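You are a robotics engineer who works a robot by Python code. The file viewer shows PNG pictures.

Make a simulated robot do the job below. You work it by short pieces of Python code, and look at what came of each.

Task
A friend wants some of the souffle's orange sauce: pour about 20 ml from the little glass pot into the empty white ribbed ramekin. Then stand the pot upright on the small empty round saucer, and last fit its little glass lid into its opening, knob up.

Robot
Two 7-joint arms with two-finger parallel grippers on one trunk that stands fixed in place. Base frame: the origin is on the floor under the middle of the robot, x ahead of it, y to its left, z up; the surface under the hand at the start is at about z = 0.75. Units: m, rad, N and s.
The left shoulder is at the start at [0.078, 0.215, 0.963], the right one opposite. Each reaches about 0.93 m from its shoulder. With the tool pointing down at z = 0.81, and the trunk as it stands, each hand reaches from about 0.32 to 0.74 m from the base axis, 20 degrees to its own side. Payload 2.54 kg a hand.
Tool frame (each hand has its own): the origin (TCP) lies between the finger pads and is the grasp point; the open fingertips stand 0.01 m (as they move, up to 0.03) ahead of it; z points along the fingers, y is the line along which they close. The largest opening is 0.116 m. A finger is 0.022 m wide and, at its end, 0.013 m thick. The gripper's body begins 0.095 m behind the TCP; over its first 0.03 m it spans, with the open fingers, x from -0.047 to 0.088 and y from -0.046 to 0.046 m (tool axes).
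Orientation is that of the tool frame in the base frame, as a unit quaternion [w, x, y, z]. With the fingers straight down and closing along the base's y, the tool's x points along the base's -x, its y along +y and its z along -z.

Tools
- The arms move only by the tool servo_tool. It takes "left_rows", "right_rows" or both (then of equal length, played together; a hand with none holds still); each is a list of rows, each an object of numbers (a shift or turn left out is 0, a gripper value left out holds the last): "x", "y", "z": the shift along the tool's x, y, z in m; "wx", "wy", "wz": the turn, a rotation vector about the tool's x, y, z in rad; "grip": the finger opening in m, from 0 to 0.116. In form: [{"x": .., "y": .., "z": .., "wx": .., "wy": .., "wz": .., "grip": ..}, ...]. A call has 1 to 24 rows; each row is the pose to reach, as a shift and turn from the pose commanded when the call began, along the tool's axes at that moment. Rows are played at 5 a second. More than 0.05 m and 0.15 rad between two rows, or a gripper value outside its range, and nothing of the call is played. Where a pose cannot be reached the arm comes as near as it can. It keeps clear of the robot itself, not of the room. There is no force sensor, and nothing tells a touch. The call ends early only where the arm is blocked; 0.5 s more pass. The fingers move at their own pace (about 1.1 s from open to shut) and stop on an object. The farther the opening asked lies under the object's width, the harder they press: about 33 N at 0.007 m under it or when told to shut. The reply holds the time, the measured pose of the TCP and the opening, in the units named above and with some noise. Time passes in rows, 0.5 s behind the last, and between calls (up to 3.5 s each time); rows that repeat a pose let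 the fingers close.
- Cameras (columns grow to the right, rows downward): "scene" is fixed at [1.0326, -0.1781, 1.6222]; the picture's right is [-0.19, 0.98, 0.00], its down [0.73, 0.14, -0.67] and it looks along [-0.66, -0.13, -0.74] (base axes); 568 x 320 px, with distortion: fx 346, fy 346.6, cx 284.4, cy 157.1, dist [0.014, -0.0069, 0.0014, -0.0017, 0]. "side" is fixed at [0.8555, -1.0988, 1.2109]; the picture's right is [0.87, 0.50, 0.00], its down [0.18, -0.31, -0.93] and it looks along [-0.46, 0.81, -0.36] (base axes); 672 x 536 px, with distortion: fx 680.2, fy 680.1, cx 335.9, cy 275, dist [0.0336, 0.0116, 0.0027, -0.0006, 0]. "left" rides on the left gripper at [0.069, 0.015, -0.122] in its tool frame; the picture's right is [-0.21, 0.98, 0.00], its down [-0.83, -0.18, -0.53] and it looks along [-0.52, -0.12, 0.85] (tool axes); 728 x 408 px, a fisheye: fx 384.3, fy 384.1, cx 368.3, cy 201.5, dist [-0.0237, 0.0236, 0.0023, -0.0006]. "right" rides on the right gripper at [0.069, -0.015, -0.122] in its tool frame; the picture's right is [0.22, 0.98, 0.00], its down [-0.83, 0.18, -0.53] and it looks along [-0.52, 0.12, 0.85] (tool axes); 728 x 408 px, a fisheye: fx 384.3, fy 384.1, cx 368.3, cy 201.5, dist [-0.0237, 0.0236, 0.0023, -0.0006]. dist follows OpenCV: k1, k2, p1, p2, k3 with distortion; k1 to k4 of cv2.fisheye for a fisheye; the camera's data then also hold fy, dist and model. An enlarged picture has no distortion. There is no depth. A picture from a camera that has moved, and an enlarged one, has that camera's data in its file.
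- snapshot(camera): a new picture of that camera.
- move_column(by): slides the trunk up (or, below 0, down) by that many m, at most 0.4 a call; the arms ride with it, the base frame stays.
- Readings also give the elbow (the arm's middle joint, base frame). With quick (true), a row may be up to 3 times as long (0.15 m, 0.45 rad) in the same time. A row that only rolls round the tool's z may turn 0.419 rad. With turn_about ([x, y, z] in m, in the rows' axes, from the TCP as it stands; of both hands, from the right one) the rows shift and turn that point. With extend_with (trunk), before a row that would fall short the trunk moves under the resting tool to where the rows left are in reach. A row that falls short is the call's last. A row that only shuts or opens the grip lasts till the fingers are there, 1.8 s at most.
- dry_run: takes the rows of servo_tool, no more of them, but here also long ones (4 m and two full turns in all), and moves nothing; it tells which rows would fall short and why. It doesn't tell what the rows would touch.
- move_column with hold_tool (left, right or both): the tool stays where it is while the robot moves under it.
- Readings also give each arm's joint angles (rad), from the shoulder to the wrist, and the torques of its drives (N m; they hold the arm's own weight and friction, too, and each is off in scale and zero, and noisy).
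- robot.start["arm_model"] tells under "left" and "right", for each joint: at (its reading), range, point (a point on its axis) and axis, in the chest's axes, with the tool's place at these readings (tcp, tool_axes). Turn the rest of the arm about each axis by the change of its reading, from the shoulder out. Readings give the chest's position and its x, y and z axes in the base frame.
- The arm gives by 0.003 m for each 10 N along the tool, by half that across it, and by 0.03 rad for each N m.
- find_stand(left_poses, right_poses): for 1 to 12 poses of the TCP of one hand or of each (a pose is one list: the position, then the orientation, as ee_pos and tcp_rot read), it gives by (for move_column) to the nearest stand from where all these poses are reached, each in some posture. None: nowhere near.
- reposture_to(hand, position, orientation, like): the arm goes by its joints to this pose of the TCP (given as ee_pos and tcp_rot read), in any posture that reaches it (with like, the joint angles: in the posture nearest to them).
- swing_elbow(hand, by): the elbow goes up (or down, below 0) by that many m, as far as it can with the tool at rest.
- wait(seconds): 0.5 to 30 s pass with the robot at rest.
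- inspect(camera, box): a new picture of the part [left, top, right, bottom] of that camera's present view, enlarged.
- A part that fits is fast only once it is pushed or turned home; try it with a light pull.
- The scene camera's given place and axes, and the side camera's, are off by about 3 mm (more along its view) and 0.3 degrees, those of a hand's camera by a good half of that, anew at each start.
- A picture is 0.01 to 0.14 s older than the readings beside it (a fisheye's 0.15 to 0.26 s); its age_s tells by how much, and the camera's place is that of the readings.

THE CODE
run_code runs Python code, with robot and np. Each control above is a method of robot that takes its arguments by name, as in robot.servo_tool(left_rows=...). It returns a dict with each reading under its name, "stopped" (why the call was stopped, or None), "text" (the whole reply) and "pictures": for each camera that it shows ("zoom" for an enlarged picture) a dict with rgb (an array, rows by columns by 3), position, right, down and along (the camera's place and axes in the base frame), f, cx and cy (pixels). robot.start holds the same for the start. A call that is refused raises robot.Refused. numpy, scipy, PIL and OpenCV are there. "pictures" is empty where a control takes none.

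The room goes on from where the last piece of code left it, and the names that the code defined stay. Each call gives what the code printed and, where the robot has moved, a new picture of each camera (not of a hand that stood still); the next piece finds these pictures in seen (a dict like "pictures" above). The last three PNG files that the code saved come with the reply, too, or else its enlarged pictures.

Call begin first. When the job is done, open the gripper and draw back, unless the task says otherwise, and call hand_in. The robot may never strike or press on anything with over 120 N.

Request:
begin()

```text
The code runs in /workdir/runs/start0.
time_s: 0.0
left_ee_pos: [0.4073, -0.0234, 1.135]
left_tcp_rot: [0.0, 0.0, 1.0, 0.0]
left_gripper_width: 0.1159
left_joint angles: [2.365, 0.201, -1.424, 1.293, -0.836, 2.011, -1.817]
left_joint torques: [12.5, 3.11, 6.38, -4.23, -0.12, 0.16, 0.12]
left_elbow: [0.3186, 0.2658, 1.2098]
right_ee_pos: [0.4439, -0.498, 1.076]
right_tcp_rot: [0.0, 0.0, 1.0, -0.002]
right_gripper_width: 0.116
right_joint angles: [2.143, -0.091, 1.288, 1.276, 1.07, 2.011, 1.758]
right_joint torques: [14.09, -2.99, -6.7, -3.26, -0.35, -0.32, 0.05]
right_elbow: [0.3688, -0.202, 1.1575]
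trunk travel left (down, up): [-0.2, 0.089]
chest position: [0.0481, -0.0004, 0.9628]
chest axes: [[1.0, 0.0002, 0.0], [-0.0002, 1.0, 0.0], [0.0, 0.0, 1.0]]
at 0 s; pictures: scene, right, left, side
```

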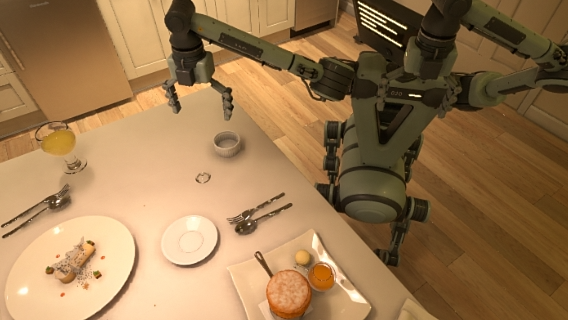

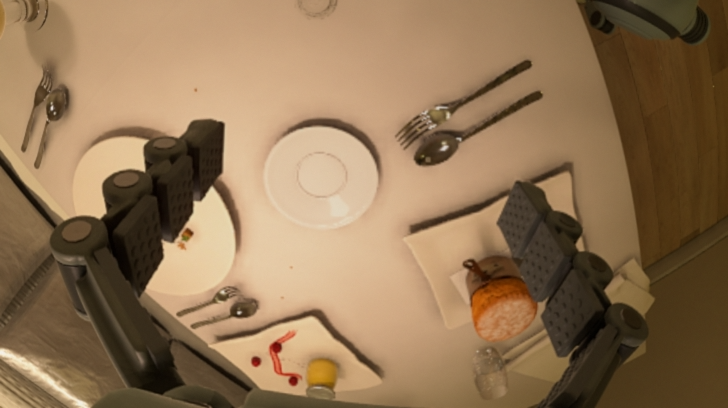

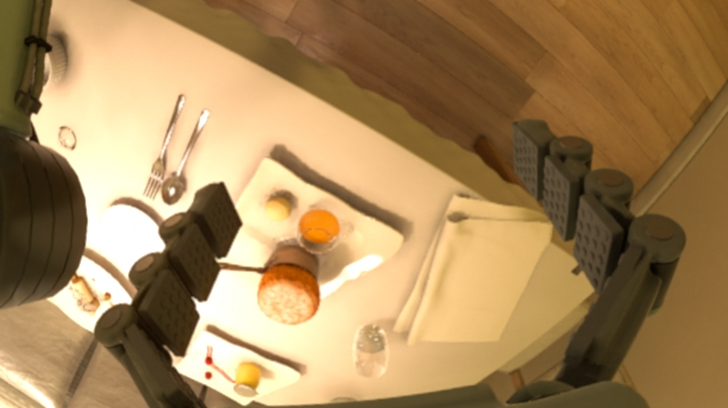

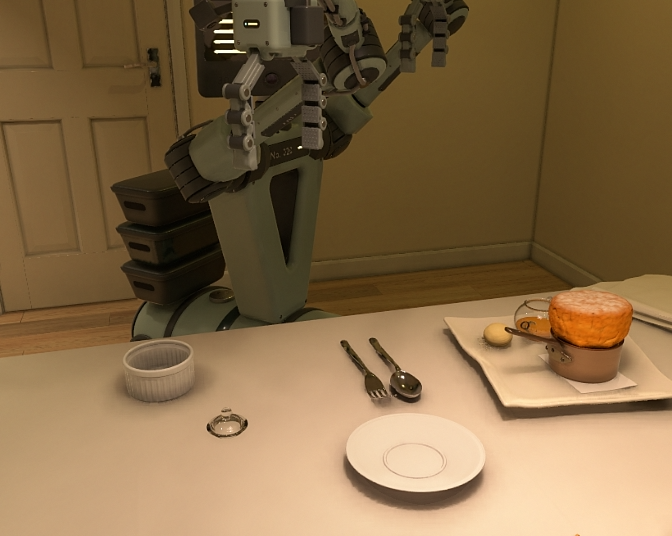

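```python
import pickle, os
from PIL import Image
print(robot.start.keys())
print(robot.start['arm_model'])
for k,v in robot.start['pictures'].items(): print(k, {a:b for a,b in v.items() if a!='rgb'})
def save(p,name): Image.fromarray(np.asarray(p['rgb']).astype(np.uint8)).save(name)
Z={}
for nm,cam,box in [('sc_pot','scene',[255,225,375,320]),('si_pot','side',[470,270,650,400]),('l_pot','left',[250,170,390,290])]:
    r=robot.inspect(camera=cam,box=box); Z[nm]=r['pictures']['zoom']; save(Z[nm],nm+'.png')
    print(nm,{a:b for a,b in Z[nm].items() if a!='rgb'}, Z[nm]['rgb'].shape)
```

```text
dict_keys(['stopped', 'text', 'time_s', 'left_ee_pos', 'left_tcp_rot', 'left_gripper_width', 'left_joint angles', 'left_joint torques', 'left_elbow', 'right_ee_pos', 'right_tcp_rot', 'right_gripper_width', 'right_joint angles', 'right_joint torques', 'right_elbow', 'trunk travel left (down, up)', 'chest position', 'chest axes', 'pictures', 'arm_model'])
{'left': {'at': [2.3651, 0.20124, -1.42349, 1.29399, -0.83671, 2.00992, -1.81619], 'range': [[-1.15192, 2.96706], [-0.40143, 2.56563], [-2.56563, 2.56563], [0.03491, 2.51327], [-2.86234, 2.86234], [-2.00713, 2.00713], [-3.00197, 3.00197]], 'point': [[0.03, 0.1506, 0.0], [0.03, 0.215, 0.0], [0.1021, 0.236, 0.0734], [0.271, 0.2655, 0.2495], [0.308, 0.1792, 0.308], [0.3589, -0.0237, 0.4064], [0.3588, -0.0238, 0.3514]], 'axis': [[0.0, -1.0, 0.0], [-0.7134, 0.0, 0.7007], [-0.6866, -0.1998, -0.699], [0.7262, -0.1439, -0.6722], [-0.2202, 0.8777, -0.4257], [0.97, 0.243, -0.0006], [0.0004, 0.0007, 1.0]], 'slides': [False, False, False, False, False, False, False], 'tcp': [0.3588, -0.0239, 0.1714], 'tool_axes': [[-1.0, -0.0001, 0.0004], [-0.0001, 1.0, -0.0007], [-0.0004, -0.0007, -1.0]]}, 'right': {'at': [2.14292, -0.08988, 1.28718, 1.27601,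 1.07058, 2.00992, 1.75702], 'range': [[-1.15192, 2.96706], [-0.40143, 2.56563], [-2.56563, 2.56563], [0.03491, 2.51327], [-2.86234, 2.86234], [-2.00713, 2.00713], [-3.00197, 3.00197]], 'point': [[0.03, -0.1506, 0.0], [0.03, -0.215, 0.0], [0.1179, -0.2056, 0.0566], [0.3215, -0.2027, 0.1944], [0.3562, -0.2921, 0.2494], [0.395, -0.4976, 0.348], [0.395, -0.4977, 0.293]], 'axis': [[0.0, -1.0, 0.0], [0.5414, 0.0, -0.8408], [0.8374, 0.0898, 0.5392], [0.5409, -0.2787, -0.7936], [0.1677, -0.8888, 0.4264], [0.9826, 0.1855, 0.0002], [0.0004, -0.0013, -1.0]], 'slides': [False, False, False, False, False, False, False], 'tcp': [0.3951, -0.4979, 0.113], 'tool_axes': [[-1.0, -0.0003, -0.0004], [-0.0003, 1.0, -0.0013], [0.0004, -0.0013, -1.0]]}}
scene {'position': array([ 1.0326, -0.1781,  1.6222]), 'right': array([-0.1898,  0.9818,  0.    ]), 'down': array([ 0.7274,  0.1406, -0.6717]), 'along': array([-0.6595, -0.1275, -0.7408]), 'f': 346.0, 'cx': 284.4, 'cy': 157.1, 'fy': 346.6, 'dist': array([ 0.014 , -0.0069,  0.0014, -0.0017,  0.    ]), 'model': 'radial', 'age_s': 0.048}
right {'position': array([ 0.3737, -0.5133,  1.1976]), 'right': array([-0.2137,  0.9769, -0.0024]), 'down': array([0.8261, 0.1821, 0.5333]), 'along': array([ 0.5215,  0.112 , -0.8459]), 'f': 384.3, 'cx': 368.3, 'cy': 201.5, 'fy': 384.1, 'dist': array([-0.0237,  0.0236,  0.0023, -0.0006]), 'model': 'fisheye', 'age_s': 0.181}
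left {'position': array([ 0.338 , -0.008 ,  1.2555]), 'right': array([ 2.158e-01,  9.765e-01, -5.000e-04]), 'down': array([ 0.8261, -0.1823,  0.5332]), 'along': array([ 0.5205, -0.1154, -0.846 ]), 'f': 384.3, 'cx': 368.3, 'cy': 201.5, 'fy': 384.1, 'dist': array([-0.0237,  0.0236,  0.0023, -0.0006]), 'model': 'fisheye', 'age_s': 0.209}
side {'position': array([ 0.8555, -1.0988,  1.2109]), 'right': array([0.8678, 0.4969, 0.    ]), 'down': array([ 0.1782, -0.3112, -0.9335]), 'along': array([-0.4639,  0.8101, -0.3587]), 'f': 680.2, 'cx': 335.9, 'cy': 275.0, 'fy': 680.1, 'dist': array([ 0.0336,  0.0116,  0.0027, -0.0006,  0.    ]), 'model': 'radial', 'age_s': 0.019}
sc_pot {'position': array([ 1.0326, -0.1781,  1.6222]), 'right': array([-0.1898,  0.9818,  0.    ]), 'down': array([ 0.7274,  0.1406, -0.6717]), 'along': array([-0.6595, -0.1275, -0.7408]), 'f': 1171.8, 'cx': 180.3, 'cy': -229.2, 'age_s': 0.048} (319, 568, 3)
si_pot {'position': array([ 0.8555, -1.0988,  1.2109]), 'right': array([0.8678, 0.4969, 0.    ]), 'down': array([ 0.1782, -0.3112, -0.9335]), 'along': array([-0.4639,  0.8101, -0.3587]), 'f': 2564.1, 'cx': -504.2, 'cy': 44.1, 'age_s': 0.019} (538, 672, 3)
l_pot {'position': array([ 0.338 , -0.008 ,  1.2555]), 'right': array([ 2.158e-01,  9.765e-01, -5.000e-04]), 'down': array([ 0.8261, -0.1823,  0.5332]), 'along': array([ 0.5205, -0.1154, -0.846 ]), 'f': 1903.6, 'cx': 618.1, 'cy': 213.3, 'age_s': 0.209} (728, 728, 3)
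at 0 s; pictures: sc_pot.png, si_pot.png, l_pot.png
```

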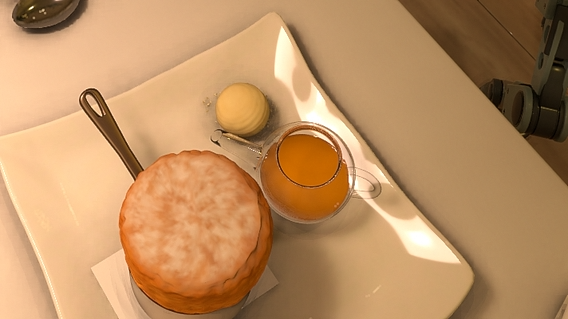

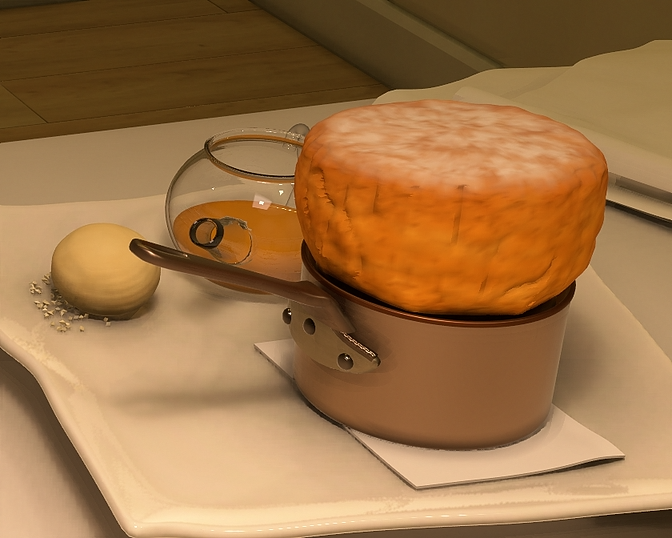

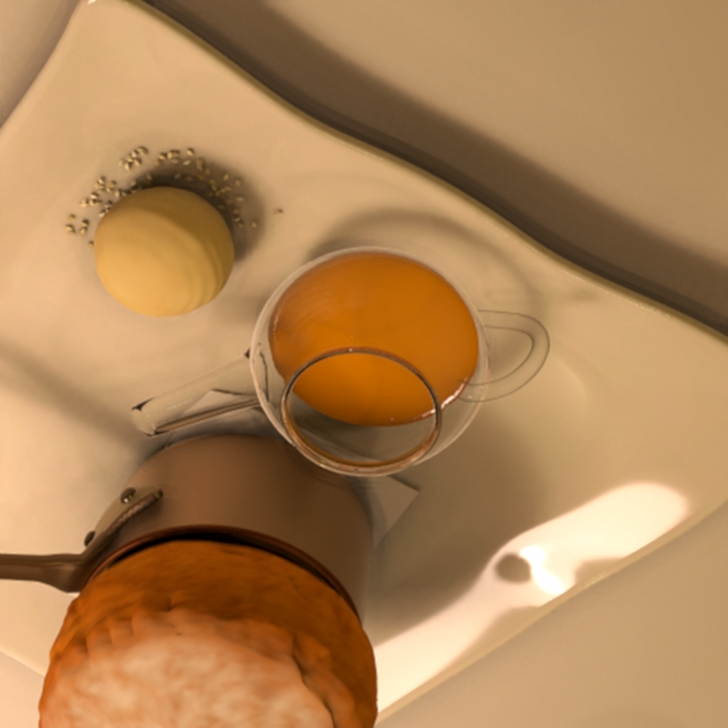

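```python
for nm,cam,box in [('si_lid','side',[190,395,270,455]),('si_ram','side',[100,320,220,420]),('sc_lid','scene',[170,115,270,200])]:
    r=robot.inspect(camera=cam,box=box); Z[nm]=r['pictures']['zoom']; save(Z[nm],nm+'.png')
    print(nm,{a:b for a,b in Z[nm].items() if a!='rgb'}, Z[nm]['rgb'].shape)
```

```text
si_lid {'position': array([ 0.8555, -1.0988,  1.2109]), 'right': array([0.8678, 0.4969, 0.    ]), 'down': array([ 0.1782, -0.3112, -0.9335]), 'along': array([-0.4639,  0.8101, -0.3587]), 'f': 5729.8, 'cx': 1224.1, 'cy': -988.6, 'age_s': 0.019} (538, 672, 3)
si_ram {'position': array([ 0.8555, -1.0988,  1.2109]), 'right': array([0.8678, 0.4969, 0.    ]), 'down': array([ 0.1782, -0.3112, -0.9335]), 'along': array([-0.4639,  0.8101, -0.3587]), 'f': 3664.0, 'cx': 1278.8, 'cy': -240.1, 'age_s': 0.019} (538, 672, 3)
sc_lid {'position': array([ 1.0326, -0.1781,  1.6222]), 'right': array([-0.1898,  0.9818,  0.    ]), 'down': array([ 0.7274,  0.1406, -0.6717]), 'along': array([-0.6595, -0.1275, -0.7408]), 'f': 1301.3, 'cx': 525.3, 'cy': 158.1, 'age_s': 0.048} (319, 568, 3)
at 0 s; pictures: si_lid.png, si_ram.png, sc_lid.png
```

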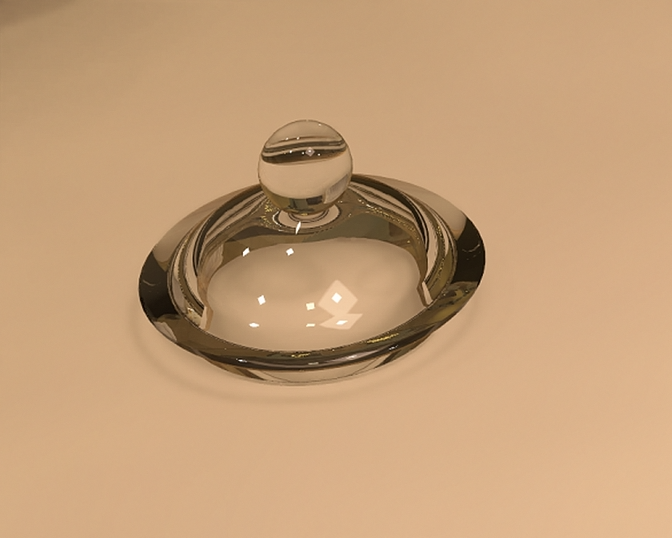

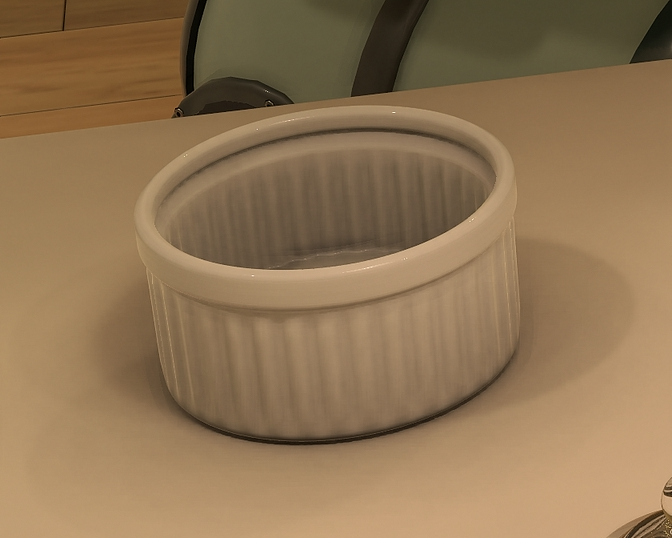

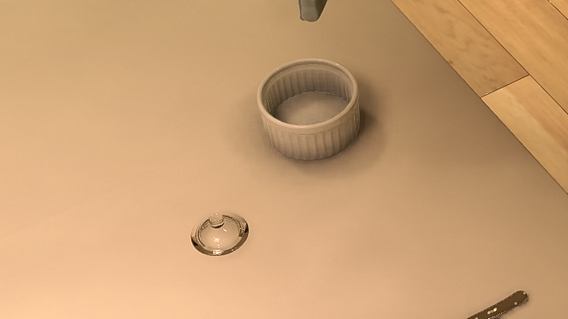

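```python
import cv2
from scipy.spatial.transform import Rotation as Rot
from scipy.optimize import least_squares
np.set_printoptions(precision=4,suppress=True,linewidth=150)
def camR(p): return np.stack([p['right'],p['down'],p['along']],1)
def ray(p,u,v):
    fy=p.get('fy',p['f'])
    if 'dist' in p and p.get('dist') is not None:
        K=np.array([[p['f'],0,p['cx']],[0,fy,p['cy']],[0,0,1.]])
        pt=np.array([[[u,v]]],float)
        if p['model']=='fisheye': x,y=cv2.fisheye.undistortPoints(pt,K,np.array(p['dist'],float))[0,0]
        else: x,y=cv2.undistortPoints(pt,K,np.array(p['dist'],float))[0,0]
    else: x,y=(u-p['cx'])/p['f'],(v-p['cy'])/fy
    d=camR(p)@np.array([x,y,1.]); return np.array(p['position'],float),d/np.linalg.norm(d)
def proj(p,X):
    X=np.atleast_2d(np.array(X,float)); c=(X-p['position'])@camR(p); fy=p.get('fy',p['f'])
    if 'dist' in p and p.get('dist') is not None:
        K=np.array([[p['f'],0,p['cx']],[0,fy,p['cy']],[0,0,1.]])
        if p['model']=='fisheye': uv=cv2.fisheye.projectPoints(c.reshape(-1,1,3),np.zeros(3),np.zeros(3),K,np.array(p['dist'],float))[0]
        else: uv=cv2.projectPoints(c.reshape(-1,1,3),np.zeros(3),np.zeros(3),K,np.array(p['dist'],float))[0]
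        return uv.reshape(-1,2)
    return np.stack([p['f']*c[:,0]/c[:,2]+p['cx'],fy*c[:,1]/c[:,2]+p['cy']],1)
def onz(p,u,v,z):
    o,d=ray(p,u,v); return o+d*(z-o[2])/d[2]
def tri(*obs):
    A=np.zeros((3,3));b=np.zeros(3);rs=[]
    for p,u,v in obs:
        o,d=ray(p,u,v);M=np.eye(3)-np.outer(d,d);A+=M;b+=M@o;rs.append((o,M))
    X=np.linalg.solve(A,b); return X,[round(float(np.linalg.norm(M@(X-o))),4) for o,M in rs]
S0=robot.start['pictures']
print('knob',tri((Z['si_lid'],305,167),(Z['sc_lid'],216,219)))
print('lid rim',tri((Z['si_lid'],312,270),(Z['sc_lid'],220,233)))
print('ram top',tri((Z['si_ram'],325,193),(Z['sc_lid'],308,94)))
print('pot opening',tri((Z['sc_pot'],309,156),(Z['l_pot'],361,411),(Z['si_pot'],262,154)))
print('spout tip',tri((Z['sc_pot'],216,137),(Z['l_pot'],143,420),(Z['si_pot'],206,233)))
print('ball',tri((Z['sc_pot'],242,109),(Z['l_pot'],164,250),(Z['si_pot'],105,270)))
print('handle far',tri((Z['sc_pot'],381,189),(Z['l_pot'],549,343)))
print('souffle top',tri((Z['sc_pot'],192,218),(Z['si_pot'],452,140)))
print('pan handle tip',tri((Z['sc_pot'],87,91),(Z['si_pot'],133,246)))
print('saucer',tri((S0['scene'],190,241),(S0['side'],414,460),(S0['right'],322,174)))
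```

```text
knob (array([ 0.3998, -0.5654,  0.7754]), [0.0029, 0.0029])
lid rim (array([ 0.4   , -0.565 ,  0.7579]), [0.0023, 0.0023])
ram top (array([ 0.2592, -0.5261,  0.7948]), [0.0018, 0.0018])
pot opening (array([ 0.6603, -0.1564,  0.8134]), [0.0012, 0.0006, 0.0012])
spout tip (array([ 0.6562, -0.2241,  0.806 ]), [0.0004, 0.0007, 0.0006])
ball (array([ 0.6165, -0.21  ,  0.7758]), [0.0001, 0.0001, 0.0002])
handle far (array([ 0.6654, -0.1014,  0.7898]), [0.0005, 0.0005])
souffle top (array([ 0.7384, -0.227 ,  0.8616]), [0.0014, 0.0014])
pan handle tip (array([ 0.6552, -0.3196,  0.8403]), [0.0004, 0.0004])
saucer (array([ 0.6191, -0.5221,  0.7583]), [0.0009, 0.0032, 0.0028])
at 0 s; pictures: none, as the robot has not moved
```

```python
sc=S0['scene']
for nm,(u,v) in dict(edge1=(216,88),edge2=(300,178),edge3=(420,305),glass=(75,168),pl1=(228,266),pl2=(314,229),pl3=(371,307),fork=(283,195),spoon=(245,228)).items(): print(nm,onz(sc,u,v,0.75))
L=S0['left']
for nm,(u,v) in dict(glass=(370,335),nap1=(455,197),nap2=(550,220),nap3=(500,342),nap4=(398,330)).items(): print(nm,onz(L,u,v,0.75))
def q2R(q): return Rot.from_quat([q[1],q[2],q[3],q[0]]).as_matrix()
def R2q(R):
    q=Rot.from_matrix(R).as_quat(); return [float(q[3]),float(q[0]),float(q[1]),float(q[2])]
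AM=robot.start['arm_model']
def fk(hand,q,chest=None,full=False):
    m=AM[hand]; R=np.eye(3); t=np.zeros(3); pts=[]
    for i in range(7):
        a=np.array(m['axis'][i]); a=a/np.linalg.norm(a); p=np.array(m['point'][i])
        pts.append(R@p+t)
        Ri=Rot.from_rotvec(a*(q[i]-m['at'][i])).as_matrix()
        t=t+R@(p-Ri@p); R=R@Ri
    c=np.array(ST['chest position'] if chest is None else chest)
    P=R@np.array(m['tcp'])+t+c; Rt=R@np.array(m['tool_axes']).T
    if full: return P,Rt,np.array(pts)+c
    return P,Rt
ST=dict(robot.start)
def ik(hand,P,R,q0,chest=None,w=0.002):
    rg=np.array(AM[hand]['range']); q0=np.clip(q0,rg[:,0]+0.021,rg[:,1]-0.021)
    def f(q):
        p,r=fk(hand,q,chest); return np.concatenate([p-P,0.3*Rot.from_matrix(r@R.T).as_rotvec(),w*(q-q0)])
    s=least_squares(f,q0,bounds=(rg[:,0]+0.02,rg[:,1]-0.02)); return s.x,np.linalg.norm(s.fun[:6])
print(fk('right',ST['right_joint angles']))
CMD={h:[np.array(ST[h+'_ee_pos'],float),q2R(ST[h+'_tcp_rot'])] for h in('left','right')}
for h in CMD: CMD[h][1]=np.diag([-1.,1,-1])
def upd(r):
    for k,v in r.items():
        if k not in('pictures',): ST[k]=v
    return r
def meas(h): return np.array(ST[h+'_ee_pos'],float),q2R(ST[h+'_tcp_rot'])
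def sync(h): CMD[h]=list(meas(h))
def rel(h,P,R,base=None):
    p0,R0=CMD[h] if base is None else base
    d=R0.T@(np.array(P)-p0); w=Rot.from_matrix(R0.T@R).as_rotvec()
    return dict(x=float(d[0]),y=float(d[1]),z=float(d[2]),wx=float(w[0]),wy=float(w[1]),wz=float(w[2]))
def interp(p0,R0,P,R,dp=0.03,dr=0.1,smooth=True):
    P=np.array(P,float); w=Rot.from_matrix(R0.T@R).as_rotvec()
    n=max(np.linalg.norm(P-p0)/dp,np.linalg.norm(w)/dr)
    n=max(1,int(np.ceil(n*(1.5 if smooth else 1)))); out=[]
    for i in range(1,n+1):
        s=i/n
        if smooth: s=3*s*s-2*s**3
        out.append((p0+s*(P-p0),R0@Rot.from_rotvec(s*w).as_matrix()))
    return out
def play(h,poses,grip=None,verbose=True):
    r=None
    for i in range(0,len(poses),24):
        ch=poses[i:i+24]; rows=[rel(h,p,R) for p,R in ch]
        if grip is not None:
            for x in rows: x['grip']=float(grip)
        r=upd(robot.servo_tool(**{h+'_rows':rows}))
        CMD[h]=[np.array(ch[-1][0]),ch[-1][1]]
        p,R=meas(h); e=np.linalg.norm(p-CMD[h][0]); er=np.linalg.norm(Rot.from_matrix(R@CMD[h][1].T).as_rotvec())
        if r['stopped'] or e>0.006 or er>0.04:
            print('!!',r['stopped'],e,er); print(r['text']); sync(h); raise RuntimeError('move fell short')
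    if verbose: print(h,'t',ST['time_s'],'pos',p,'err',p-CMD[h][0],'rerr',Rot.from_matrix(R@CMD[h][1].T).as_rotvec(),'w',ST[h+'_gripper_width'],'q',ST[h+'_joint angles'],'elbow',ST[h+'_elbow'],'chest',ST['chest position'][2])
    return r
def move(h,P,R=None,grip=None,dp=0.03,dr=0.1,smooth=True,verbose=True):
    R=CMD[h][1] if R is None else R
    return play(h,interp(CMD[h][0],CMD[h][1],P,R,dp,dr,smooth),grip,verbose)
def dry(h,wps):
    rows=[rel(h,p,R) for p,R in wps]
    r=robot.dry_run(**{h+'_rows':rows}); print(r['text']); return r
def toolR(zdir,xhint):
    z=np.array(zdir,float); z/=np.linalg.norm(z); x=np.array(xhint,float); x=x-z*(x@z); x/=np.linalg.norm(x); return np.stack([x,np.cross(z,x),z],1)
def Rz(a): return Rot.from_euler('z',a,degrees=True).as_matrix()
def Rx(a): return Rot.from_euler('x',a,degrees=True).as_matrix()
def Ry(a): return Rot.from_euler('y',a,degrees=True).as_matrix()
def zoom(cam,box,name=None):
    r=robot.inspect(camera=cam,box=[int(b) for b in box]); p=r['pictures']['zoom']
    if name: Z[name]=p; save(p,name+'.png')
    return p
def snap(cam):
    return robot.snapshot(camera=cam)['pictures'][cam]
rng=np.random.default_rng(0)
def sols(h,P,R,n=30,chest=None):
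    rg=np.array(AM[h]['range']); out=[]
    for i in range(n):
        q,e=ik(h,np.array(P),R,rng.uniform(rg[:,0],rg[:,1]),chest,w=0.0003)
        if e<0.002: out.append(q)
    return out
for xh in ([0,1,0],[0,-1,0]):
    print('toolx',xh)
    q,e=ik('right',np.array([0.66,-0.157,0.785]),toolR([0,0,-1],xh),np.array(ST['right_joint angles'])); print('near',q,e)
    for q in sols('right',[0.66,-0.157,0.785],toolR([0,0,-1],xh),12): print(q,fk('right',q,full=True)[2][3])
```

```text
edge1 [-0.0695 -0.68    0.75  ]
edge2 [ 0.3358 -0.2615  0.75  ]
edge3 [0.6715 0.0906 0.75  ]
glass [ 0.4334 -0.9949  0.75  ]
pl1 [ 0.6649 -0.4008  0.75  ]
pl2 [ 0.5122 -0.1924  0.75  ]
pl3 [ 0.6993 -0.0271  0.75  ]
fork [ 0.4121 -0.3025  0.75  ]
spoon [ 0.5463 -0.387   0.75  ]
glass [ 0.9747 -0.1452  0.75  ]
nap1 [0.6702 0.0579 0.75  ]
nap2 [0.7549 0.2251 0.75  ]
nap3 [1.0851 0.1353 0.75  ]
nap4 [ 0.9712 -0.0848  0.75  ]
(array([ 0.4434, -0.4976,  1.0758]), array([[-1.    , -0.0005, -0.0003],
       [-0.0005,  1.    , -0.0003],
       [ 0.0003, -0.0003, -1.    ]]))
toolx [0, 1, 0]
near [ 2.2495 -0.3814  2.5456  1.9106  1.7034  0.8848  2.982 ] 0.2138020319161954
[ 2.1597  0.2557 -2.5456  1.2248 -0.686   1.169  -1.0907] [ 0.3713 -0.2931  1.1387]
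[ 1.3124  0.3918 -0.9116  1.2248 -2.0196  1.9871 -0.915 ] [ 0.3998 -0.3345  0.8904]
[ 1.4525  0.4654 -1.1844  1.2248 -1.7902  1.8442 -0.8624] [ 0.3978 -0.3559  0.9323]
[ 1.7681  0.4954 -1.7457  1.2248 -1.3806  1.555  -0.8581] [ 0.3899 -0.3645  1.0215]
toolx [0, -1, 0]
near [ 2.0948 -0.3814  2.5456  1.0662  0.7585  1.3083  1.2705] 0.027971722987317857
[ 1.3126  0.3917 -0.9116  1.2242  1.1218 -1.9871 -0.9154] [ 0.3998 -0.3344  0.8905]
[ 2.1596  0.2557 -2.5456  1.2245 -0.6859  1.1692  2.0507] [ 0.3713 -0.2931  1.1386]
at 0 s; pictures: none, as the robot has not moved
```

```python
Rg=toolR([0,0,-1],[0,1,0])
q=np.array([1.85,0.48,-1.9,1.22,-1.27,1.47,-0.88])
for nm,P,R in [('pot',[0.66,-0.157,0.785],Rg),('up',[0.66,-0.157,0.93],Rg),('mid',[0.5,-0.4,0.93],Rz(-20)@Rg),('mid2',[0.5,-0.48,1.0],Rz(-20)@Rg),
   ('ram',[0.31,-0.48,0.84],Rz(-45)@Rg),('ram tilt',[0.31,-0.48,0.84],Rz(-45)@Rx(28)@Rg),('ram0',[0.259,-0.46,0.84],Rg),('ram0 tilt',[0.259,-0.46,0.84],Rx(28)@Rg),
   ('ram90',[0.33,-0.526,0.84],Rz(-90)@Rg),('ram90 tilt',[0.33,-0.526,0.84],Rz(-90)@Rx(28)@Rg),
   ('saucer',[0.619,-0.522,0.785],Rz(-30)@Rg),('lid',[0.4,-0.565,0.776],Rz(-30)@Rg)]:
    q,e=ik('right',np.array(P),R,q); print(nm,q,round(e,4),fk('right',q,full=True)[2][3])
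```

```text
pot [ 1.8537  0.4759 -1.8993  1.2248 -1.2674  1.4771 -0.8778] 0.0 [ 0.387  -0.359   1.0458]
up [ 2.0303  0.4023 -1.8271  1.0393 -1.1739  1.7271 -0.9571] 0.0 [ 0.3758 -0.3347  1.1044]
mid [ 2.2264  1.1638 -1.8429  1.6275 -1.2941  1.888  -0.7489] 0.0 [ 0.2052 -0.5292  1.0537]
mid2 [ 2.4673  1.1048 -2.0509  1.3307 -1.2798  1.9871 -1.0296] 0.0 [ 0.1934 -0.5201  1.0922]
ram [ 1.9698  1.8403 -1.5292  2.1302 -1.4267  1.9871 -0.4673] 0.0001 [ 0.0096 -0.5581  0.9348]
ram tilt [ 2.1328  2.113  -1.6023  2.0759 -1.2498  1.7478 -0.7   ] 0.0 [-0.0599 -0.5255  0.8751]
ram0 [ 1.8498  1.978  -1.3698  2.2811 -1.3458  1.9871 -1.2314] 0.0 [-0.039  -0.5446  0.9334]
ram0 tilt [ 1.9009  2.0377 -1.5071  1.9973 -1.0332  1.931  -1.4178] 0.0 [-0.0545 -0.5369  0.9187]
ram90 [ 1.8349  1.8109 -1.4458  1.9681 -1.4774  1.9465  0.1708] 0.0 [ 0.0157 -0.5601  0.9485]
ram90 tilt [ 2.0085  2.1535 -1.5166  2.1899 -1.5412  1.5639  0.037 ] 0.0 [-0.0817 -0.5186  0.8892]
saucer [ 1.7201  1.0061 -1.6516  1.003  -1.528   1.6518 -1.0518] 0.0001 [ 0.2802 -0.5004  0.9915]
lid [ 1.7532  1.6708 -1.6014  1.7314 -1.5645  1.7226 -0.9859] 0.0 [ 0.0634 -0.5657  0.9594]
at 0 s; pictures: none, as the robot has not moved
```

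```python
r=upd(robot.move_column(by=0.06)); print(r['text'])
for h in CMD: CMD[h][0]=CMD[h][0]+[0,0,0.06]
P=np.array([0.52,-0.47,1.04]); R=Rz(-20)@Rg
q,e=ik('right',P,R,np.array([2.2,1.05,-1.9,1.4,-1.3,1.85,-0.9])); print(q,e)
q0=np.array(ST['right_joint angles'])
for s in np.linspace(0,1,11):
    p,RR,pts=fk('right',q0+s*(q-q0),full=True); print(round(s,1),p,RR[:,2],pts[3])
```

```text
time_s: 1.3
left_ee_pos: [0.4069, -0.0244, 1.1954]
left_tcp_rot: [-0.001, -0.001, 1.0, 0.0]
left_gripper_width: 0.1159
left_joint angles: [2.367, 0.202, -1.426, 1.295, -0.834, 2.007, -1.817]
left_joint torques: [13.91, 2.56, 6.6, -4.66, 0.06, 0.21, -0.02]
left_elbow: [0.3181, 0.2667, 1.2713]
right_ee_pos: [0.4436, -0.4982, 1.1361]
right_tcp_rot: [0.0, 0.0, 1.0, -0.002]
right_gripper_width: 0.116
right_joint angles: [2.143, -0.091, 1.288, 1.278, 1.07, 2.009, 1.758]
right_joint torques: [14.84, -2.12, -7.05, -3.43, -0.44, -0.2, 0.12]
right_elbow: [0.3698, -0.2014, 1.2172]
trunk travel left (down, up): [-0.26, 0.029]
chest position: [0.0477, 0.0011, 1.0245]
chest axes: [[1.0, 0.0, -0.0003], [0.0, 1.0, 0.0001], [0.0003, -0.0001, 1.0]]
[ 2.2984  1.1019 -1.8868  1.3223 -1.3404  1.9775 -1.0056] 3.8100082304385347e-06
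0.0 [ 0.4427 -0.4966  1.1372] [ 0.0006 -0.0011 -1.    ] [ 0.3692 -0.2012  1.2189]
0.1 [ 0.3016 -0.5472  1.2121] [-0.215  -0.1679 -0.9621] [ 0.3622 -0.2403  1.2277]
0.2 [ 0.1689 -0.524   1.2855] [-0.4616 -0.1575 -0.873 ] [ 0.3523 -0.2774  1.233 ]
0.3 [ 0.0804 -0.4403  1.348 ] [-0.6385  0.0175 -0.7694] [ 0.3404 -0.3125  1.2347]
0.4 [ 0.0599 -0.3267  1.3909] [-0.6717  0.284  -0.6843] [ 0.3269 -0.346   1.2327]
0.5 [ 0.1113 -0.222   1.4068] [-0.5445  0.5379 -0.6436] [ 0.3123 -0.3782  1.2267]
0.6 [ 0.2173 -0.1605  1.3901] [-0.3052  0.6846 -0.662 ] [ 0.2963 -0.4092  1.2168]
0.7 [ 0.3447 -0.1623  1.3391] [-0.0477  0.6734 -0.7377] [ 0.2788 -0.4391  1.2027]
0.8 [ 0.4558 -0.2276  1.2569] [ 0.1263  0.5134 -0.8488] [ 0.2593 -0.4676  1.1845]
0.9 [ 0.5194 -0.3392  1.1526] [ 0.1463  0.2629 -0.9537] [ 0.2373 -0.494   1.1622]
1.0 [ 0.52 -0.47  1.04] [ 0. -0. -1.] [ 0.2126 -0.5176  1.1363]
at 1 s; pictures: scene, right, left, side
```

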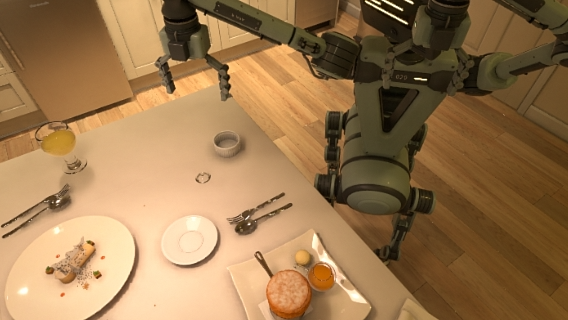

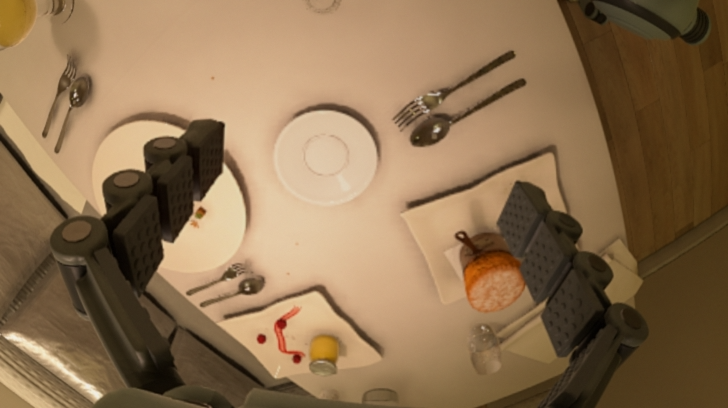

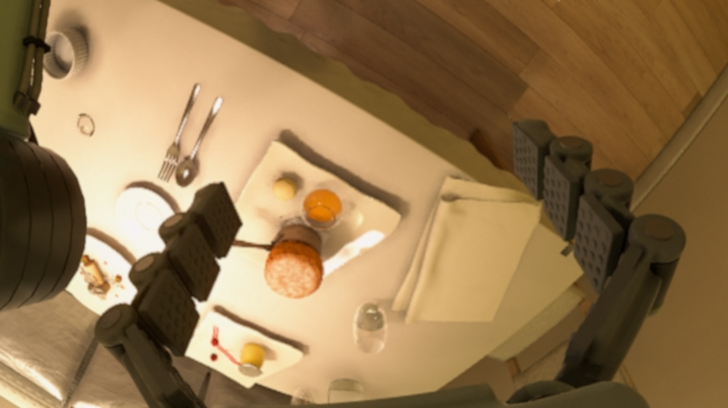

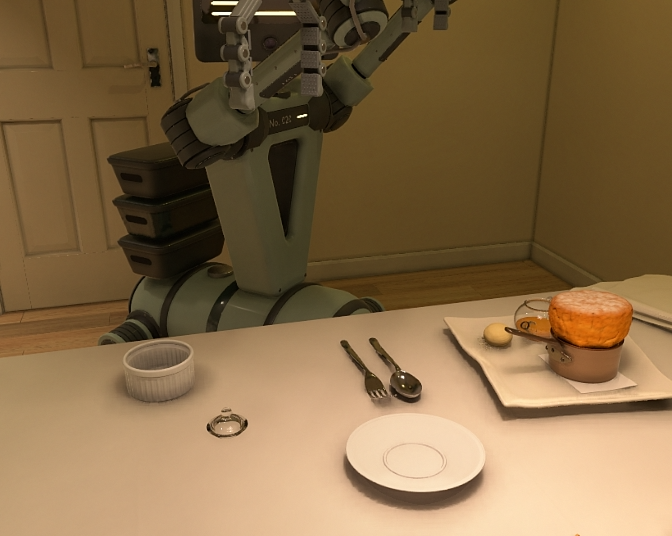

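```python
move('left',[0.45,0.10,1.12])
try:
    r=upd(robot.reposture_to(hand='right',position=P.tolist(),orientation=R2q(R),like=q.tolist())); print(r['text']); CMD['right']=[P.copy(),R.copy()]
except robot.Refused as e: print('refused',e)
```

```text
left t 3.4 pos [0.4482 0.0998 1.1193] err [-0.0018 -0.0002 -0.0007] rerr [-0.002  0.     0.   ] w 0.1159 q [2.379, 0.552, -1.682, 1.593, -0.862, 1.859, -2.032] elbow [0.2927, 0.3821, 1.2428] chest 1.0244
refused it found no way there; nothing moved
at 3 s; pictures: scene, left, side
```

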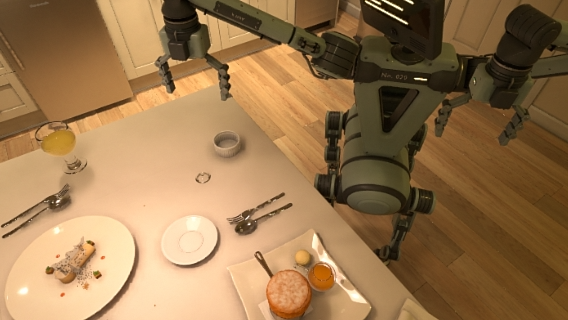

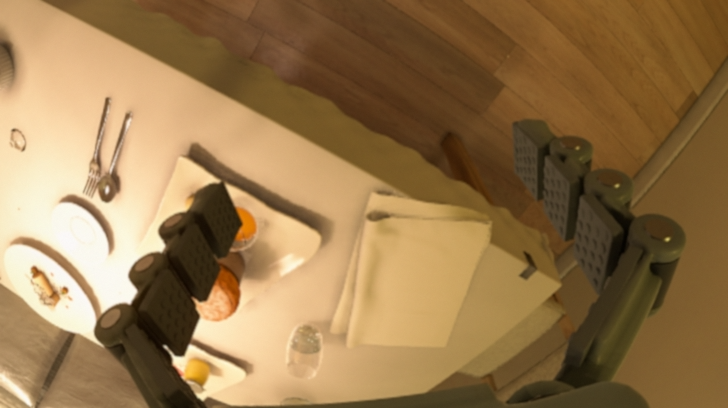

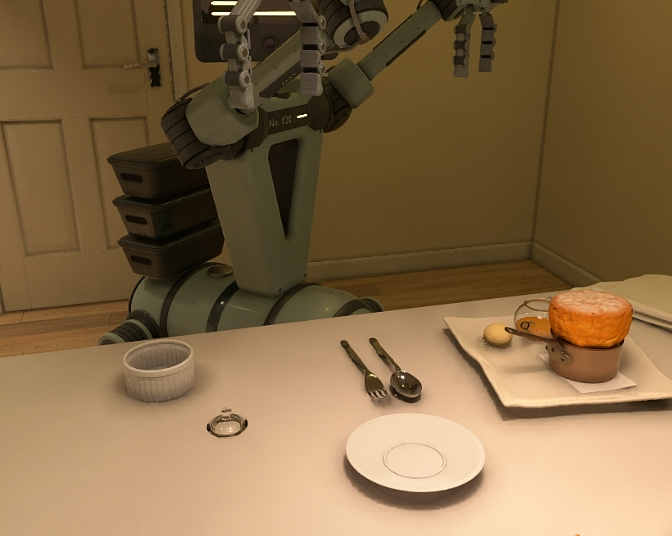

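```python
qE=q.copy()
WP=[np.array(ST['right_joint angles']),np.array([1.75,0.25,0.65,0.9,0.55,1.8,1.15]),np.array([1.6,0.55,-0.2,0.85,-0.15,1.7,0.4]),np.array([1.8,0.85,-1.05,0.95,-0.8,1.8,-0.3]),qE]
for a,b in zip(WP[:-1],WP[1:]):
    for s in np.linspace(0,1,5):
        p,RR,pts=fk('right',a+s*(b-a),full=True); print(round(s,2),p,RR[:,2],pts[3],pts[5])
    print()
```

```text
0.0 [ 0.4424 -0.4972  1.1371] [ 0.0001 -0.0011 -1.    ] [ 0.369  -0.2018  1.2188] [ 0.4424 -0.4969  1.3721]
0.25 [ 0.4009 -0.5531  1.153 ] [-0.24   -0.1953 -0.9509] [ 0.3851 -0.2304  1.1918] [ 0.4573 -0.5072  1.3765]
0.5 [ 0.363  -0.5916  1.186 ] [-0.5014 -0.3376 -0.7966] [ 0.3967 -0.2584  1.1625] [ 0.4808 -0.5123  1.3732]
0.75 [ 0.3389 -0.6104  1.2323] [-0.7369 -0.4077 -0.5393] [ 0.4035 -0.2856  1.1316] [ 0.5121 -0.5146  1.359 ]
1.0 [ 0.3378 -0.61    1.2838] [-0.8962 -0.395  -0.2018] [ 0.4054 -0.3121  1.1   ] [ 0.5484 -0.5172  1.3312]

0.0 [ 0.3378 -0.61    1.2838] [-0.8962 -0.395  -0.2018] [ 0.4054 -0.3121  1.1   ] [ 0.5484 -0.5172  1.3312]
0.25 [ 0.322 -0.557  1.361] [-0.9737 -0.2091  0.0901] [ 0.4006 -0.3336  1.0888] [ 0.5508 -0.5079  1.3399]
0.5 [ 0.34   -0.4823  1.4152] [-0.9424  0.0584  0.3294] [ 0.3944 -0.3542  1.0771] [ 0.5615 -0.496   1.3378]
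0.75 [ 0.3897 -0.4     1.4348] [-0.8036  0.361   0.4731] [ 0.3866 -0.3741  1.0651] [ 0.5786 -0.4849  1.3236]
1.0 [ 0.4627 -0.3255  1.4126] [-0.5821  0.6465  0.4931] [ 0.3773 -0.3933  1.0527] [ 0.5995 -0.4775  1.2967]

0.0 [ 0.4627 -0.3255  1.4126] [-0.5821  0.6465  0.4931] [ 0.3773 -0.3933  1.0527] [ 0.5995 -0.4775  1.2967]
0.25 [ 0.4953 -0.265   1.3799] [-0.4128  0.8632  0.2906] [ 0.3637 -0.4121  1.0655] [ 0.5923 -0.4679  1.3116]
0.5 [ 0.5353 -0.2343  1.3231] [-0.228   0.973   0.0354] [ 0.3484 -0.4303  1.0759] [ 0.5889 -0.4629  1.3148]
0.75 [ 0.5742 -0.2369  1.2508] [-0.0596  0.9692 -0.239 ] [ 0.3314 -0.4481  1.084 ] [ 0.5882 -0.4647  1.307 ]
1.0 [ 0.6031 -0.2715  1.1715] [ 0.0617  0.8634 -0.5007] [ 0.3129 -0.4653  1.0895] [ 0.5886 -0.4744  1.2892]

0.0 [ 0.6031 -0.2715  1.1715] [ 0.0617  0.8634 -0.5007] [ 0.3129 -0.4653  1.0895] [ 0.5886 -0.4744  1.2892]
0.25 [ 0.5929 -0.3045  1.1334] [ 0.1032  0.6753 -0.7303] [ 0.2903 -0.4791  1.1095] [ 0.5686 -0.4632  1.305 ]
0.5 [ 0.5767 -0.3536  1.0982] [ 0.1104  0.4481 -0.8871] [ 0.2653 -0.4926  1.124 ] [ 0.5508 -0.4589  1.3067]
0.75 [ 0.5524 -0.4112  1.0672] [ 0.0751  0.2145 -0.9738] [ 0.239  -0.5054  1.133 ] [ 0.5347 -0.4616  1.2961]
1.0 [ 0.5198 -0.4699  1.0399] [ 0. -0. -1.] [ 0.2124 -0.5175  1.1362] [ 0.5197 -0.4698  1.2749]
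at 3 s; pictures: none, as the robot has not moved
```

```python
WP=[np.array(ST['right_joint angles']),np.array([1.6,0.25,0.65,0.9,0.55,1.6,1.15]),np.array([1.35,0.55,-0.2,0.85,-0.15,1.5,0.4]),np.array([1.65,0.85,-1.05,0.95,-0.8,1.7,-0.3]),qE]
for a,b in zip(WP[:-1],WP[1:]):
    for s in np.linspace(0,1,4)[1:]:
        p,RR,pts=fk('right',a+s*(b-a),full=True); print(round(s,2),p,RR[:,2],pts[3],pts[5])
for w in WP[1:]:
    p,RR=fk('right',w)
    if w is qE: p,RR=P,R
    try:
        r=upd(robot.reposture_to(hand='right',position=p.tolist(),orientation=R2q(RR),like=w.tolist())); CMD['right']=[p.copy(),RR.copy()]
        print(r['stopped'],r['right_ee_pos'],r['right_joint angles'],r['right_elbow'],r['chest position'])
    except robot.Refused as e: print('refused',e); break
```

```text
0.33 [ 0.3951 -0.5831  1.1508] [-0.367  -0.3136 -0.8758] [ 0.397  -0.2398  1.1665] [ 0.4813 -0.5094  1.3566]
0.67 [ 0.3669 -0.6327  1.2046] [-0.7061 -0.5052 -0.4962] [ 0.4119 -0.2766  1.1091] [ 0.5328 -0.514   1.3212]
1.0 [ 0.3903 -0.6418  1.2721] [-0.8454 -0.5305  0.0627] [ 0.413  -0.3121  1.0501] [ 0.589  -0.5172  1.2574]
0.33 [ 0.4067 -0.5572  1.3659] [-0.8358 -0.2262  0.5003] [ 0.4044 -0.3405  1.0254] [ 0.6031 -0.5041  1.2484]
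0.67 [ 0.4797 -0.4426  1.394 ] [-0.6242  0.1945  0.7566] [ 0.3917 -0.3675  1.001 ] [ 0.6264 -0.4884  1.2162]
1.0 [ 0.5832 -0.3348  1.3333] [-0.287   0.6067  0.7413] [ 0.375  -0.3933  0.9777] [ 0.6506 -0.4775  1.1591]
0.33 [ 0.6016 -0.2522  1.287 ] [-0.1676  0.9081  0.3837] [ 0.3618 -0.4182  1.0077] [ 0.641  -0.4656  1.1969]
0.67 [ 0.6257 -0.2287  1.2007] [-0.0265  0.9983 -0.0516] [ 0.3433 -0.4422  1.0332] [ 0.6318 -0.4633  1.2129]
1.0 [ 0.6403 -0.2671  1.1006] [ 0.0761  0.8822 -0.4647] [ 0.32   -0.4653  1.0536] [ 0.6224 -0.4744  1.2099]
0.33 [ 0.6097 -0.3149  1.0743] [ 0.0912  0.6215 -0.7781] [ 0.2902 -0.4837  1.0941] [ 0.5882 -0.4609  1.2572]
0.67 [ 0.5709 -0.3893  1.054 ] [ 0.0754  0.301  -0.9506] [ 0.253  -0.5012  1.122 ] [ 0.5532 -0.46    1.2774]
1.0 [ 0.5198 -0.4699  1.0399] [ 0. -0. -1.] [ 0.2124 -0.5175  1.1362] [ 0.5197 -0.4698  1.2749]
None [0.3909, -0.6427, 1.2721] [2.372, 0.218, 2.414, 0.901, -1.265, 1.885, 1.878] [0.3257, -0.3047, 1.2574] [0.0475, 0.0012, 1.0242]
refused it found no way there; nothing moved
at 7 s; pictures: scene, right, side
```

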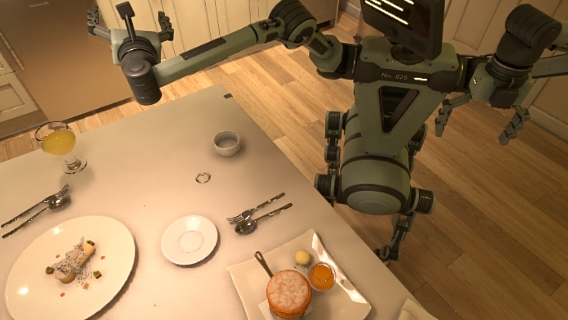

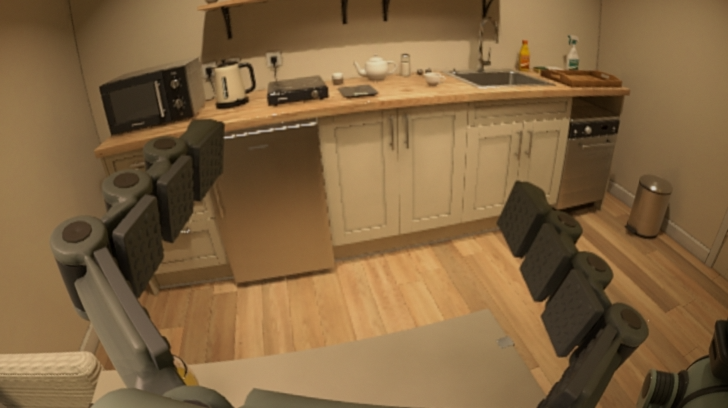

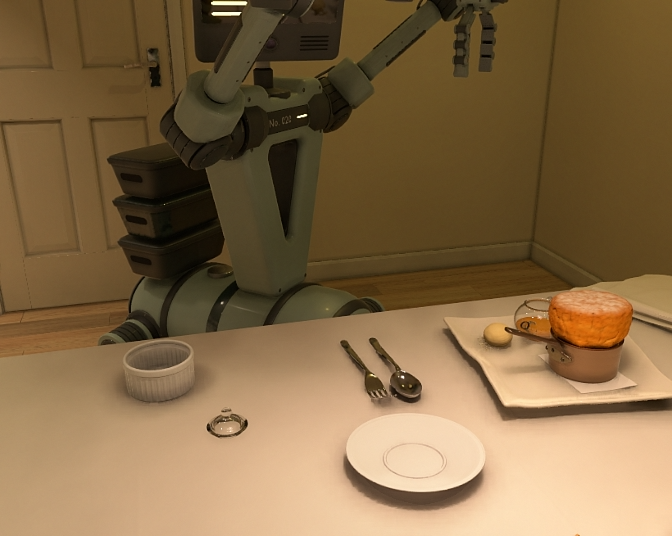

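```python
r=upd(robot.swing_elbow(hand='right',by=-0.3)); print(r['text'])
```

```text
time_s: 9.7
left_ee_pos: [0.4485, 0.1, 1.1196]
left_tcp_rot: [0.0, 0.0, 1.0, -0.001]
left_gripper_width: 0.1159
left_joint angles: [2.375, 0.557, -1.686, 1.607, -0.866, 1.85, -2.028]
left_joint torques: [13.23, -0.88, 7.23, -5.0, 0.04, 0.26, -0.01]
left_elbow: [0.295, 0.3813, 1.2487]
right_ee_pos: [0.3914, -0.6423, 1.2718]
right_tcp_rot: [-0.667, -0.097, 0.677, -0.296]
right_gripper_width: 0.116
right_joint angles: [1.569, 0.271, 0.592, 0.916, 0.616, 1.614, 1.122]
right_joint torques: [17.33, 0.08, -5.17, 3.45, -1.73, -1.39, 0.11]
right_elbow: [0.4124, -0.3192, 1.043]
right hand out of reach, approached as far as the arm can: row 1
trunk travel left (down, up): [-0.26, 0.029]
chest position: [0.0488, -0.0002, 1.029]
chest axes: [[1.0, 0.0, -0.0002], [0.0, 1.0, -0.0001], [0.0002, 0.0001, 1.0]]
at 10 s; pictures: scene, side
```

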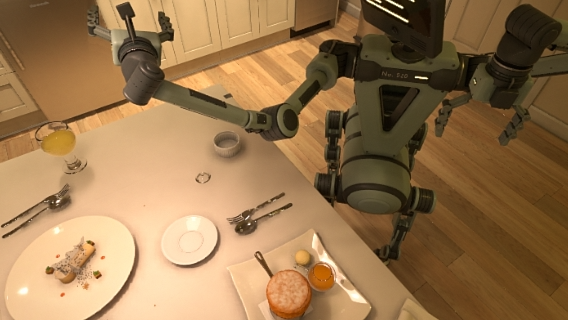

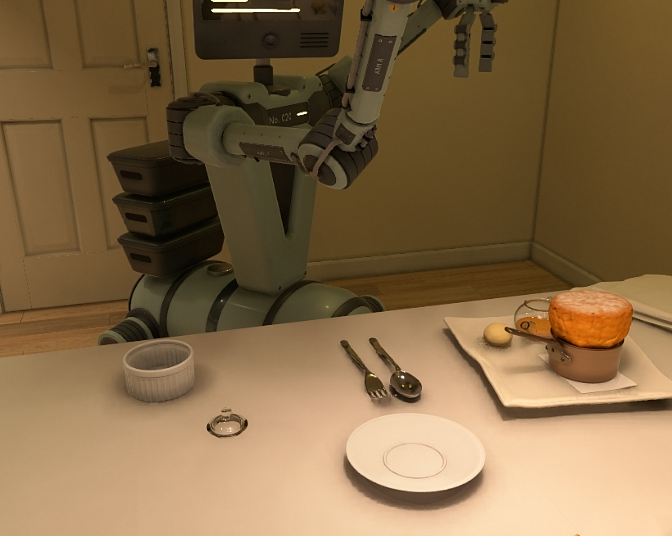

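```python
r=upd(robot.swing_elbow(hand='right',by=-0.1)); print(r['right_joint angles'],r['right_elbow'],r['right_ee_pos'],r['stopped']); print(r['text'][-400:])
```

```text
[1.471, 0.531, 0.054, 0.918, 1.161, 1.834, 0.942] [0.3794, -0.3927, 1.0205] [0.3906, -0.6429, 1.2711] None
16
right_joint angles: [1.471, 0.531, 0.054, 0.918, 1.161, 1.834, 0.942]
right_joint torques: [16.7, 1.27, -2.0, 4.7, -1.48, -1.76, 0.13]
right_elbow: [0.3794, -0.3927, 1.0205]
right hand out of reach, approached as far as the arm can: row 1
trunk travel left (down, up): [-0.265, 0.024]
chest position: [0.0489, -0.0009, 1.0287]
chest axes: [[1.0, 0.0, -0.0001], [0.0, 1.0, 0.0], [0.0001, 0.0, 1.0]]
at 11 s; pictures: scene, side
```

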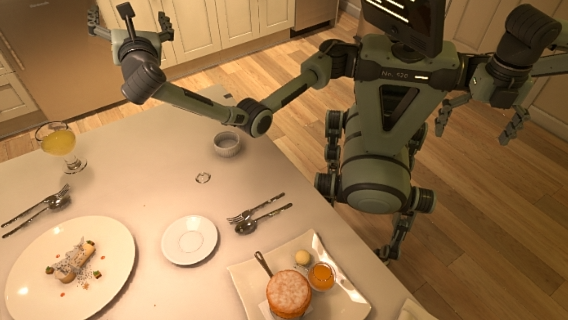

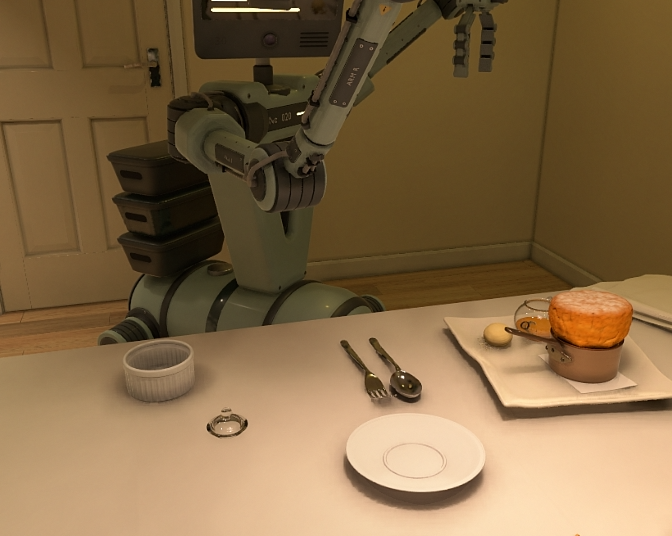

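```python
def tube(h,a,b):
    pa=fk(h,a)[0]; pb=fk(h,b)[0]; dev=0; zmin=9; zmax=0
    for s in np.linspace(0,1,15):
        p=fk(h,a+s*(b-a))[0]; t=np.clip((p-pa)@(pb-pa)/max(1e-9,(pb-pa)@(pb-pa)),0,1); dev=max(dev,np.linalg.norm(p-pa-t*(pb-pa))); zmin=min(zmin,p[2]); zmax=max(zmax,p[2])
    return round(dev,3),round(min(pa[2],pb[2])-zmin,3),round(zmax,3)
qa=np.array(ST['right_joint angles'])
for w in ([2.0,0.85,-1.9,0.9,1.2,0.5,0.3],[2.0,0.85,-1.9,0.9,0.5,0.5,0.3],[2.0,0.85,-1.9,0.9,1.2,1.0,0.3],[2.1,0.8,-2.1,0.9,1.4,0.7,0.0],[2.1,0.8,-2.1,0.9,2.0,0.7,0.0],[2.1,0.8,-2.1,0.9,1.8,-0.7,1.5]):
    w=np.array(w); p,RR,pts=fk('right',w,full=True); print(w,p,RR[:,2],pts[3],tube('right',qa,w),tube('right',w,qE))
```

```text
[ 2.    0.85 -1.9   0.9   1.2   0.5   0.3 ] [ 0.8246 -0.4114  1.3154] [0.7896 0.2846 0.5436] [ 0.3046 -0.4664  1.1248] (np.float64(0.246), np.float64(0.0), np.float64(1.516)) (np.float64(0.187), np.float64(0.0), np.float64(1.327))
[ 2.    0.85 -1.9   0.9   0.5   0.5   0.3 ] [ 0.8343 -0.3656  1.2539] [0.8309 0.4796 0.282 ] [ 0.3046 -0.4664  1.1248] (np.float64(0.291), np.float64(0.0), np.float64(1.509)) (np.float64(0.13), np.float64(0.002), np.float64(1.254))
[ 2.    0.85 -1.9   0.9   1.2   1.    0.3 ] [ 0.7333 -0.3661  1.3714] [0.4011 0.4772 0.7819] [ 0.3046 -0.4664  1.1248] (np.float64(0.188), np.float64(0.0), np.float64(1.497)) (np.float64(0.174), np.float64(0.001), np.float64(1.371))
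[ 2.1  0.8 -2.1  0.9  1.4  0.7  0. ] [ 0.8025 -0.3839  1.3492] [0.6828 0.3451 0.644 ] [ 0.3052 -0.455   1.1493] (np.float64(0.231), np.float64(0.0), np.float64(1.519)) (np.float64(0.188), np.float64(0.001), np.float64(1.351))
[ 2.1  0.8 -2.1  0.9  2.   0.7  0. ] [ 0.8022 -0.471   1.3698] [ 0.6814 -0.0255  0.7314] [ 0.3052 -0.455   1.1493] (np.float64(0.201), np.float64(0.0), np.float64(1.511)) (np.float64(0.245), np.float64(0.0), np.float64(1.399))
[ 2.1  0.8 -2.1  0.9  1.8 -0.7  1.5] [ 0.8393 -0.4802  1.0709] [ 0.839  -0.0644 -0.5403] [ 0.3052 -0.455   1.1493] (np.float64(0.394), np.float64(0.0), np.float64(1.531)) (np.float64(0.273), np.float64(0.0), np.float64(1.298))
at 11 s; pictures: none, as the robot has not moved
```

```python
best=[]
for i in range(1500):
    w=np.array([rng.uniform(1.6,2.1),rng.uniform(0.6,1.0),-2.0,rng.uniform(0.6,1.2),rng.uniform(-0.5,2),rng.uniform(0.6,1.8),0.3])
    t=tube('right',qa,w); p=fk('right',w)[0]
    if p[2]>1.1 and p[1]<-0.2: best.append((t[0]+0.5*(t[2]-1.4),t,w,p))
best.sort(key=lambda x:x[0])
for b in best[:5]: print(b[1:], tube('right',b[2],qE))
```

```text
((np.float64(0.105), np.float64(-0.0), np.float64(1.338)), array([ 1.6159,  0.6412, -2.    ,  0.6502,  1.8244,  1.7344,  0.3   ]), array([ 0.7147, -0.42  ,  1.2031])) (np.float64(0.21), np.float64(0.011), np.float64(1.227))
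((np.float64(0.063), np.float64(0.0), np.float64(1.438)), array([ 2.0732,  0.8992, -2.    ,  0.7086,  1.9642,  1.7492,  0.3   ]), array([ 0.5078, -0.5926,  1.4234])) (np.float64(0.226), np.float64(0.0), np.float64(1.429))
((np.float64(0.083), np.float64(0.0), np.float64(1.401)), array([ 1.9228,  0.8922, -2.    ,  0.675 ,  1.7992,  1.7622,  0.3   ]), array([ 0.5651, -0.5596,  1.3593])) (np.float64(0.205), np.float64(0.003), np.float64(1.361))
((np.float64(0.105), np.float64(0.0), np.float64(1.364)), array([ 1.7227,  0.6528, -2.    ,  0.7378,  1.6839,  1.7911,  0.3   ]), array([ 0.6809, -0.3714,  1.2546])) (np.float64(0.19), np.float64(0.008), np.float64(1.261))
((np.float64(0.108), np.float64(0.0), np.float64(1.366)), array([ 1.7188,  0.6585, -2.    ,  0.7458,  1.8085,  1.6877,  0.3   ]), array([ 0.707 , -0.3996,  1.2564])) (np.float64(0.211), np.float64(0.008), np.float64(1.27))
at 11 s; pictures: none, as the robot has not moved
```

```python
def repo(h,w,pose=None):
    p,RR=fk(h,np.array(w)) if pose is None else pose
    try:
        r=upd(robot.reposture_to(hand=h,position=[float(x) for x in p],orientation=R2q(RR),like=[float(x) for x in w])); CMD[h]=[np.array(p),RR.copy()]
        print(r['stopped'],r[h+'_ee_pos'],r[h+'_joint angles'],r[h+'_elbow'],r['chest position']); return True
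    except robot.Refused as e: print('refused',e); return False
repo('right',[1.75,0.66,-2.0,0.74,1.68,1.7,0.3])
```

```text
refused it found no way there; nothing moved
at 11 s; pictures: scene, side
```

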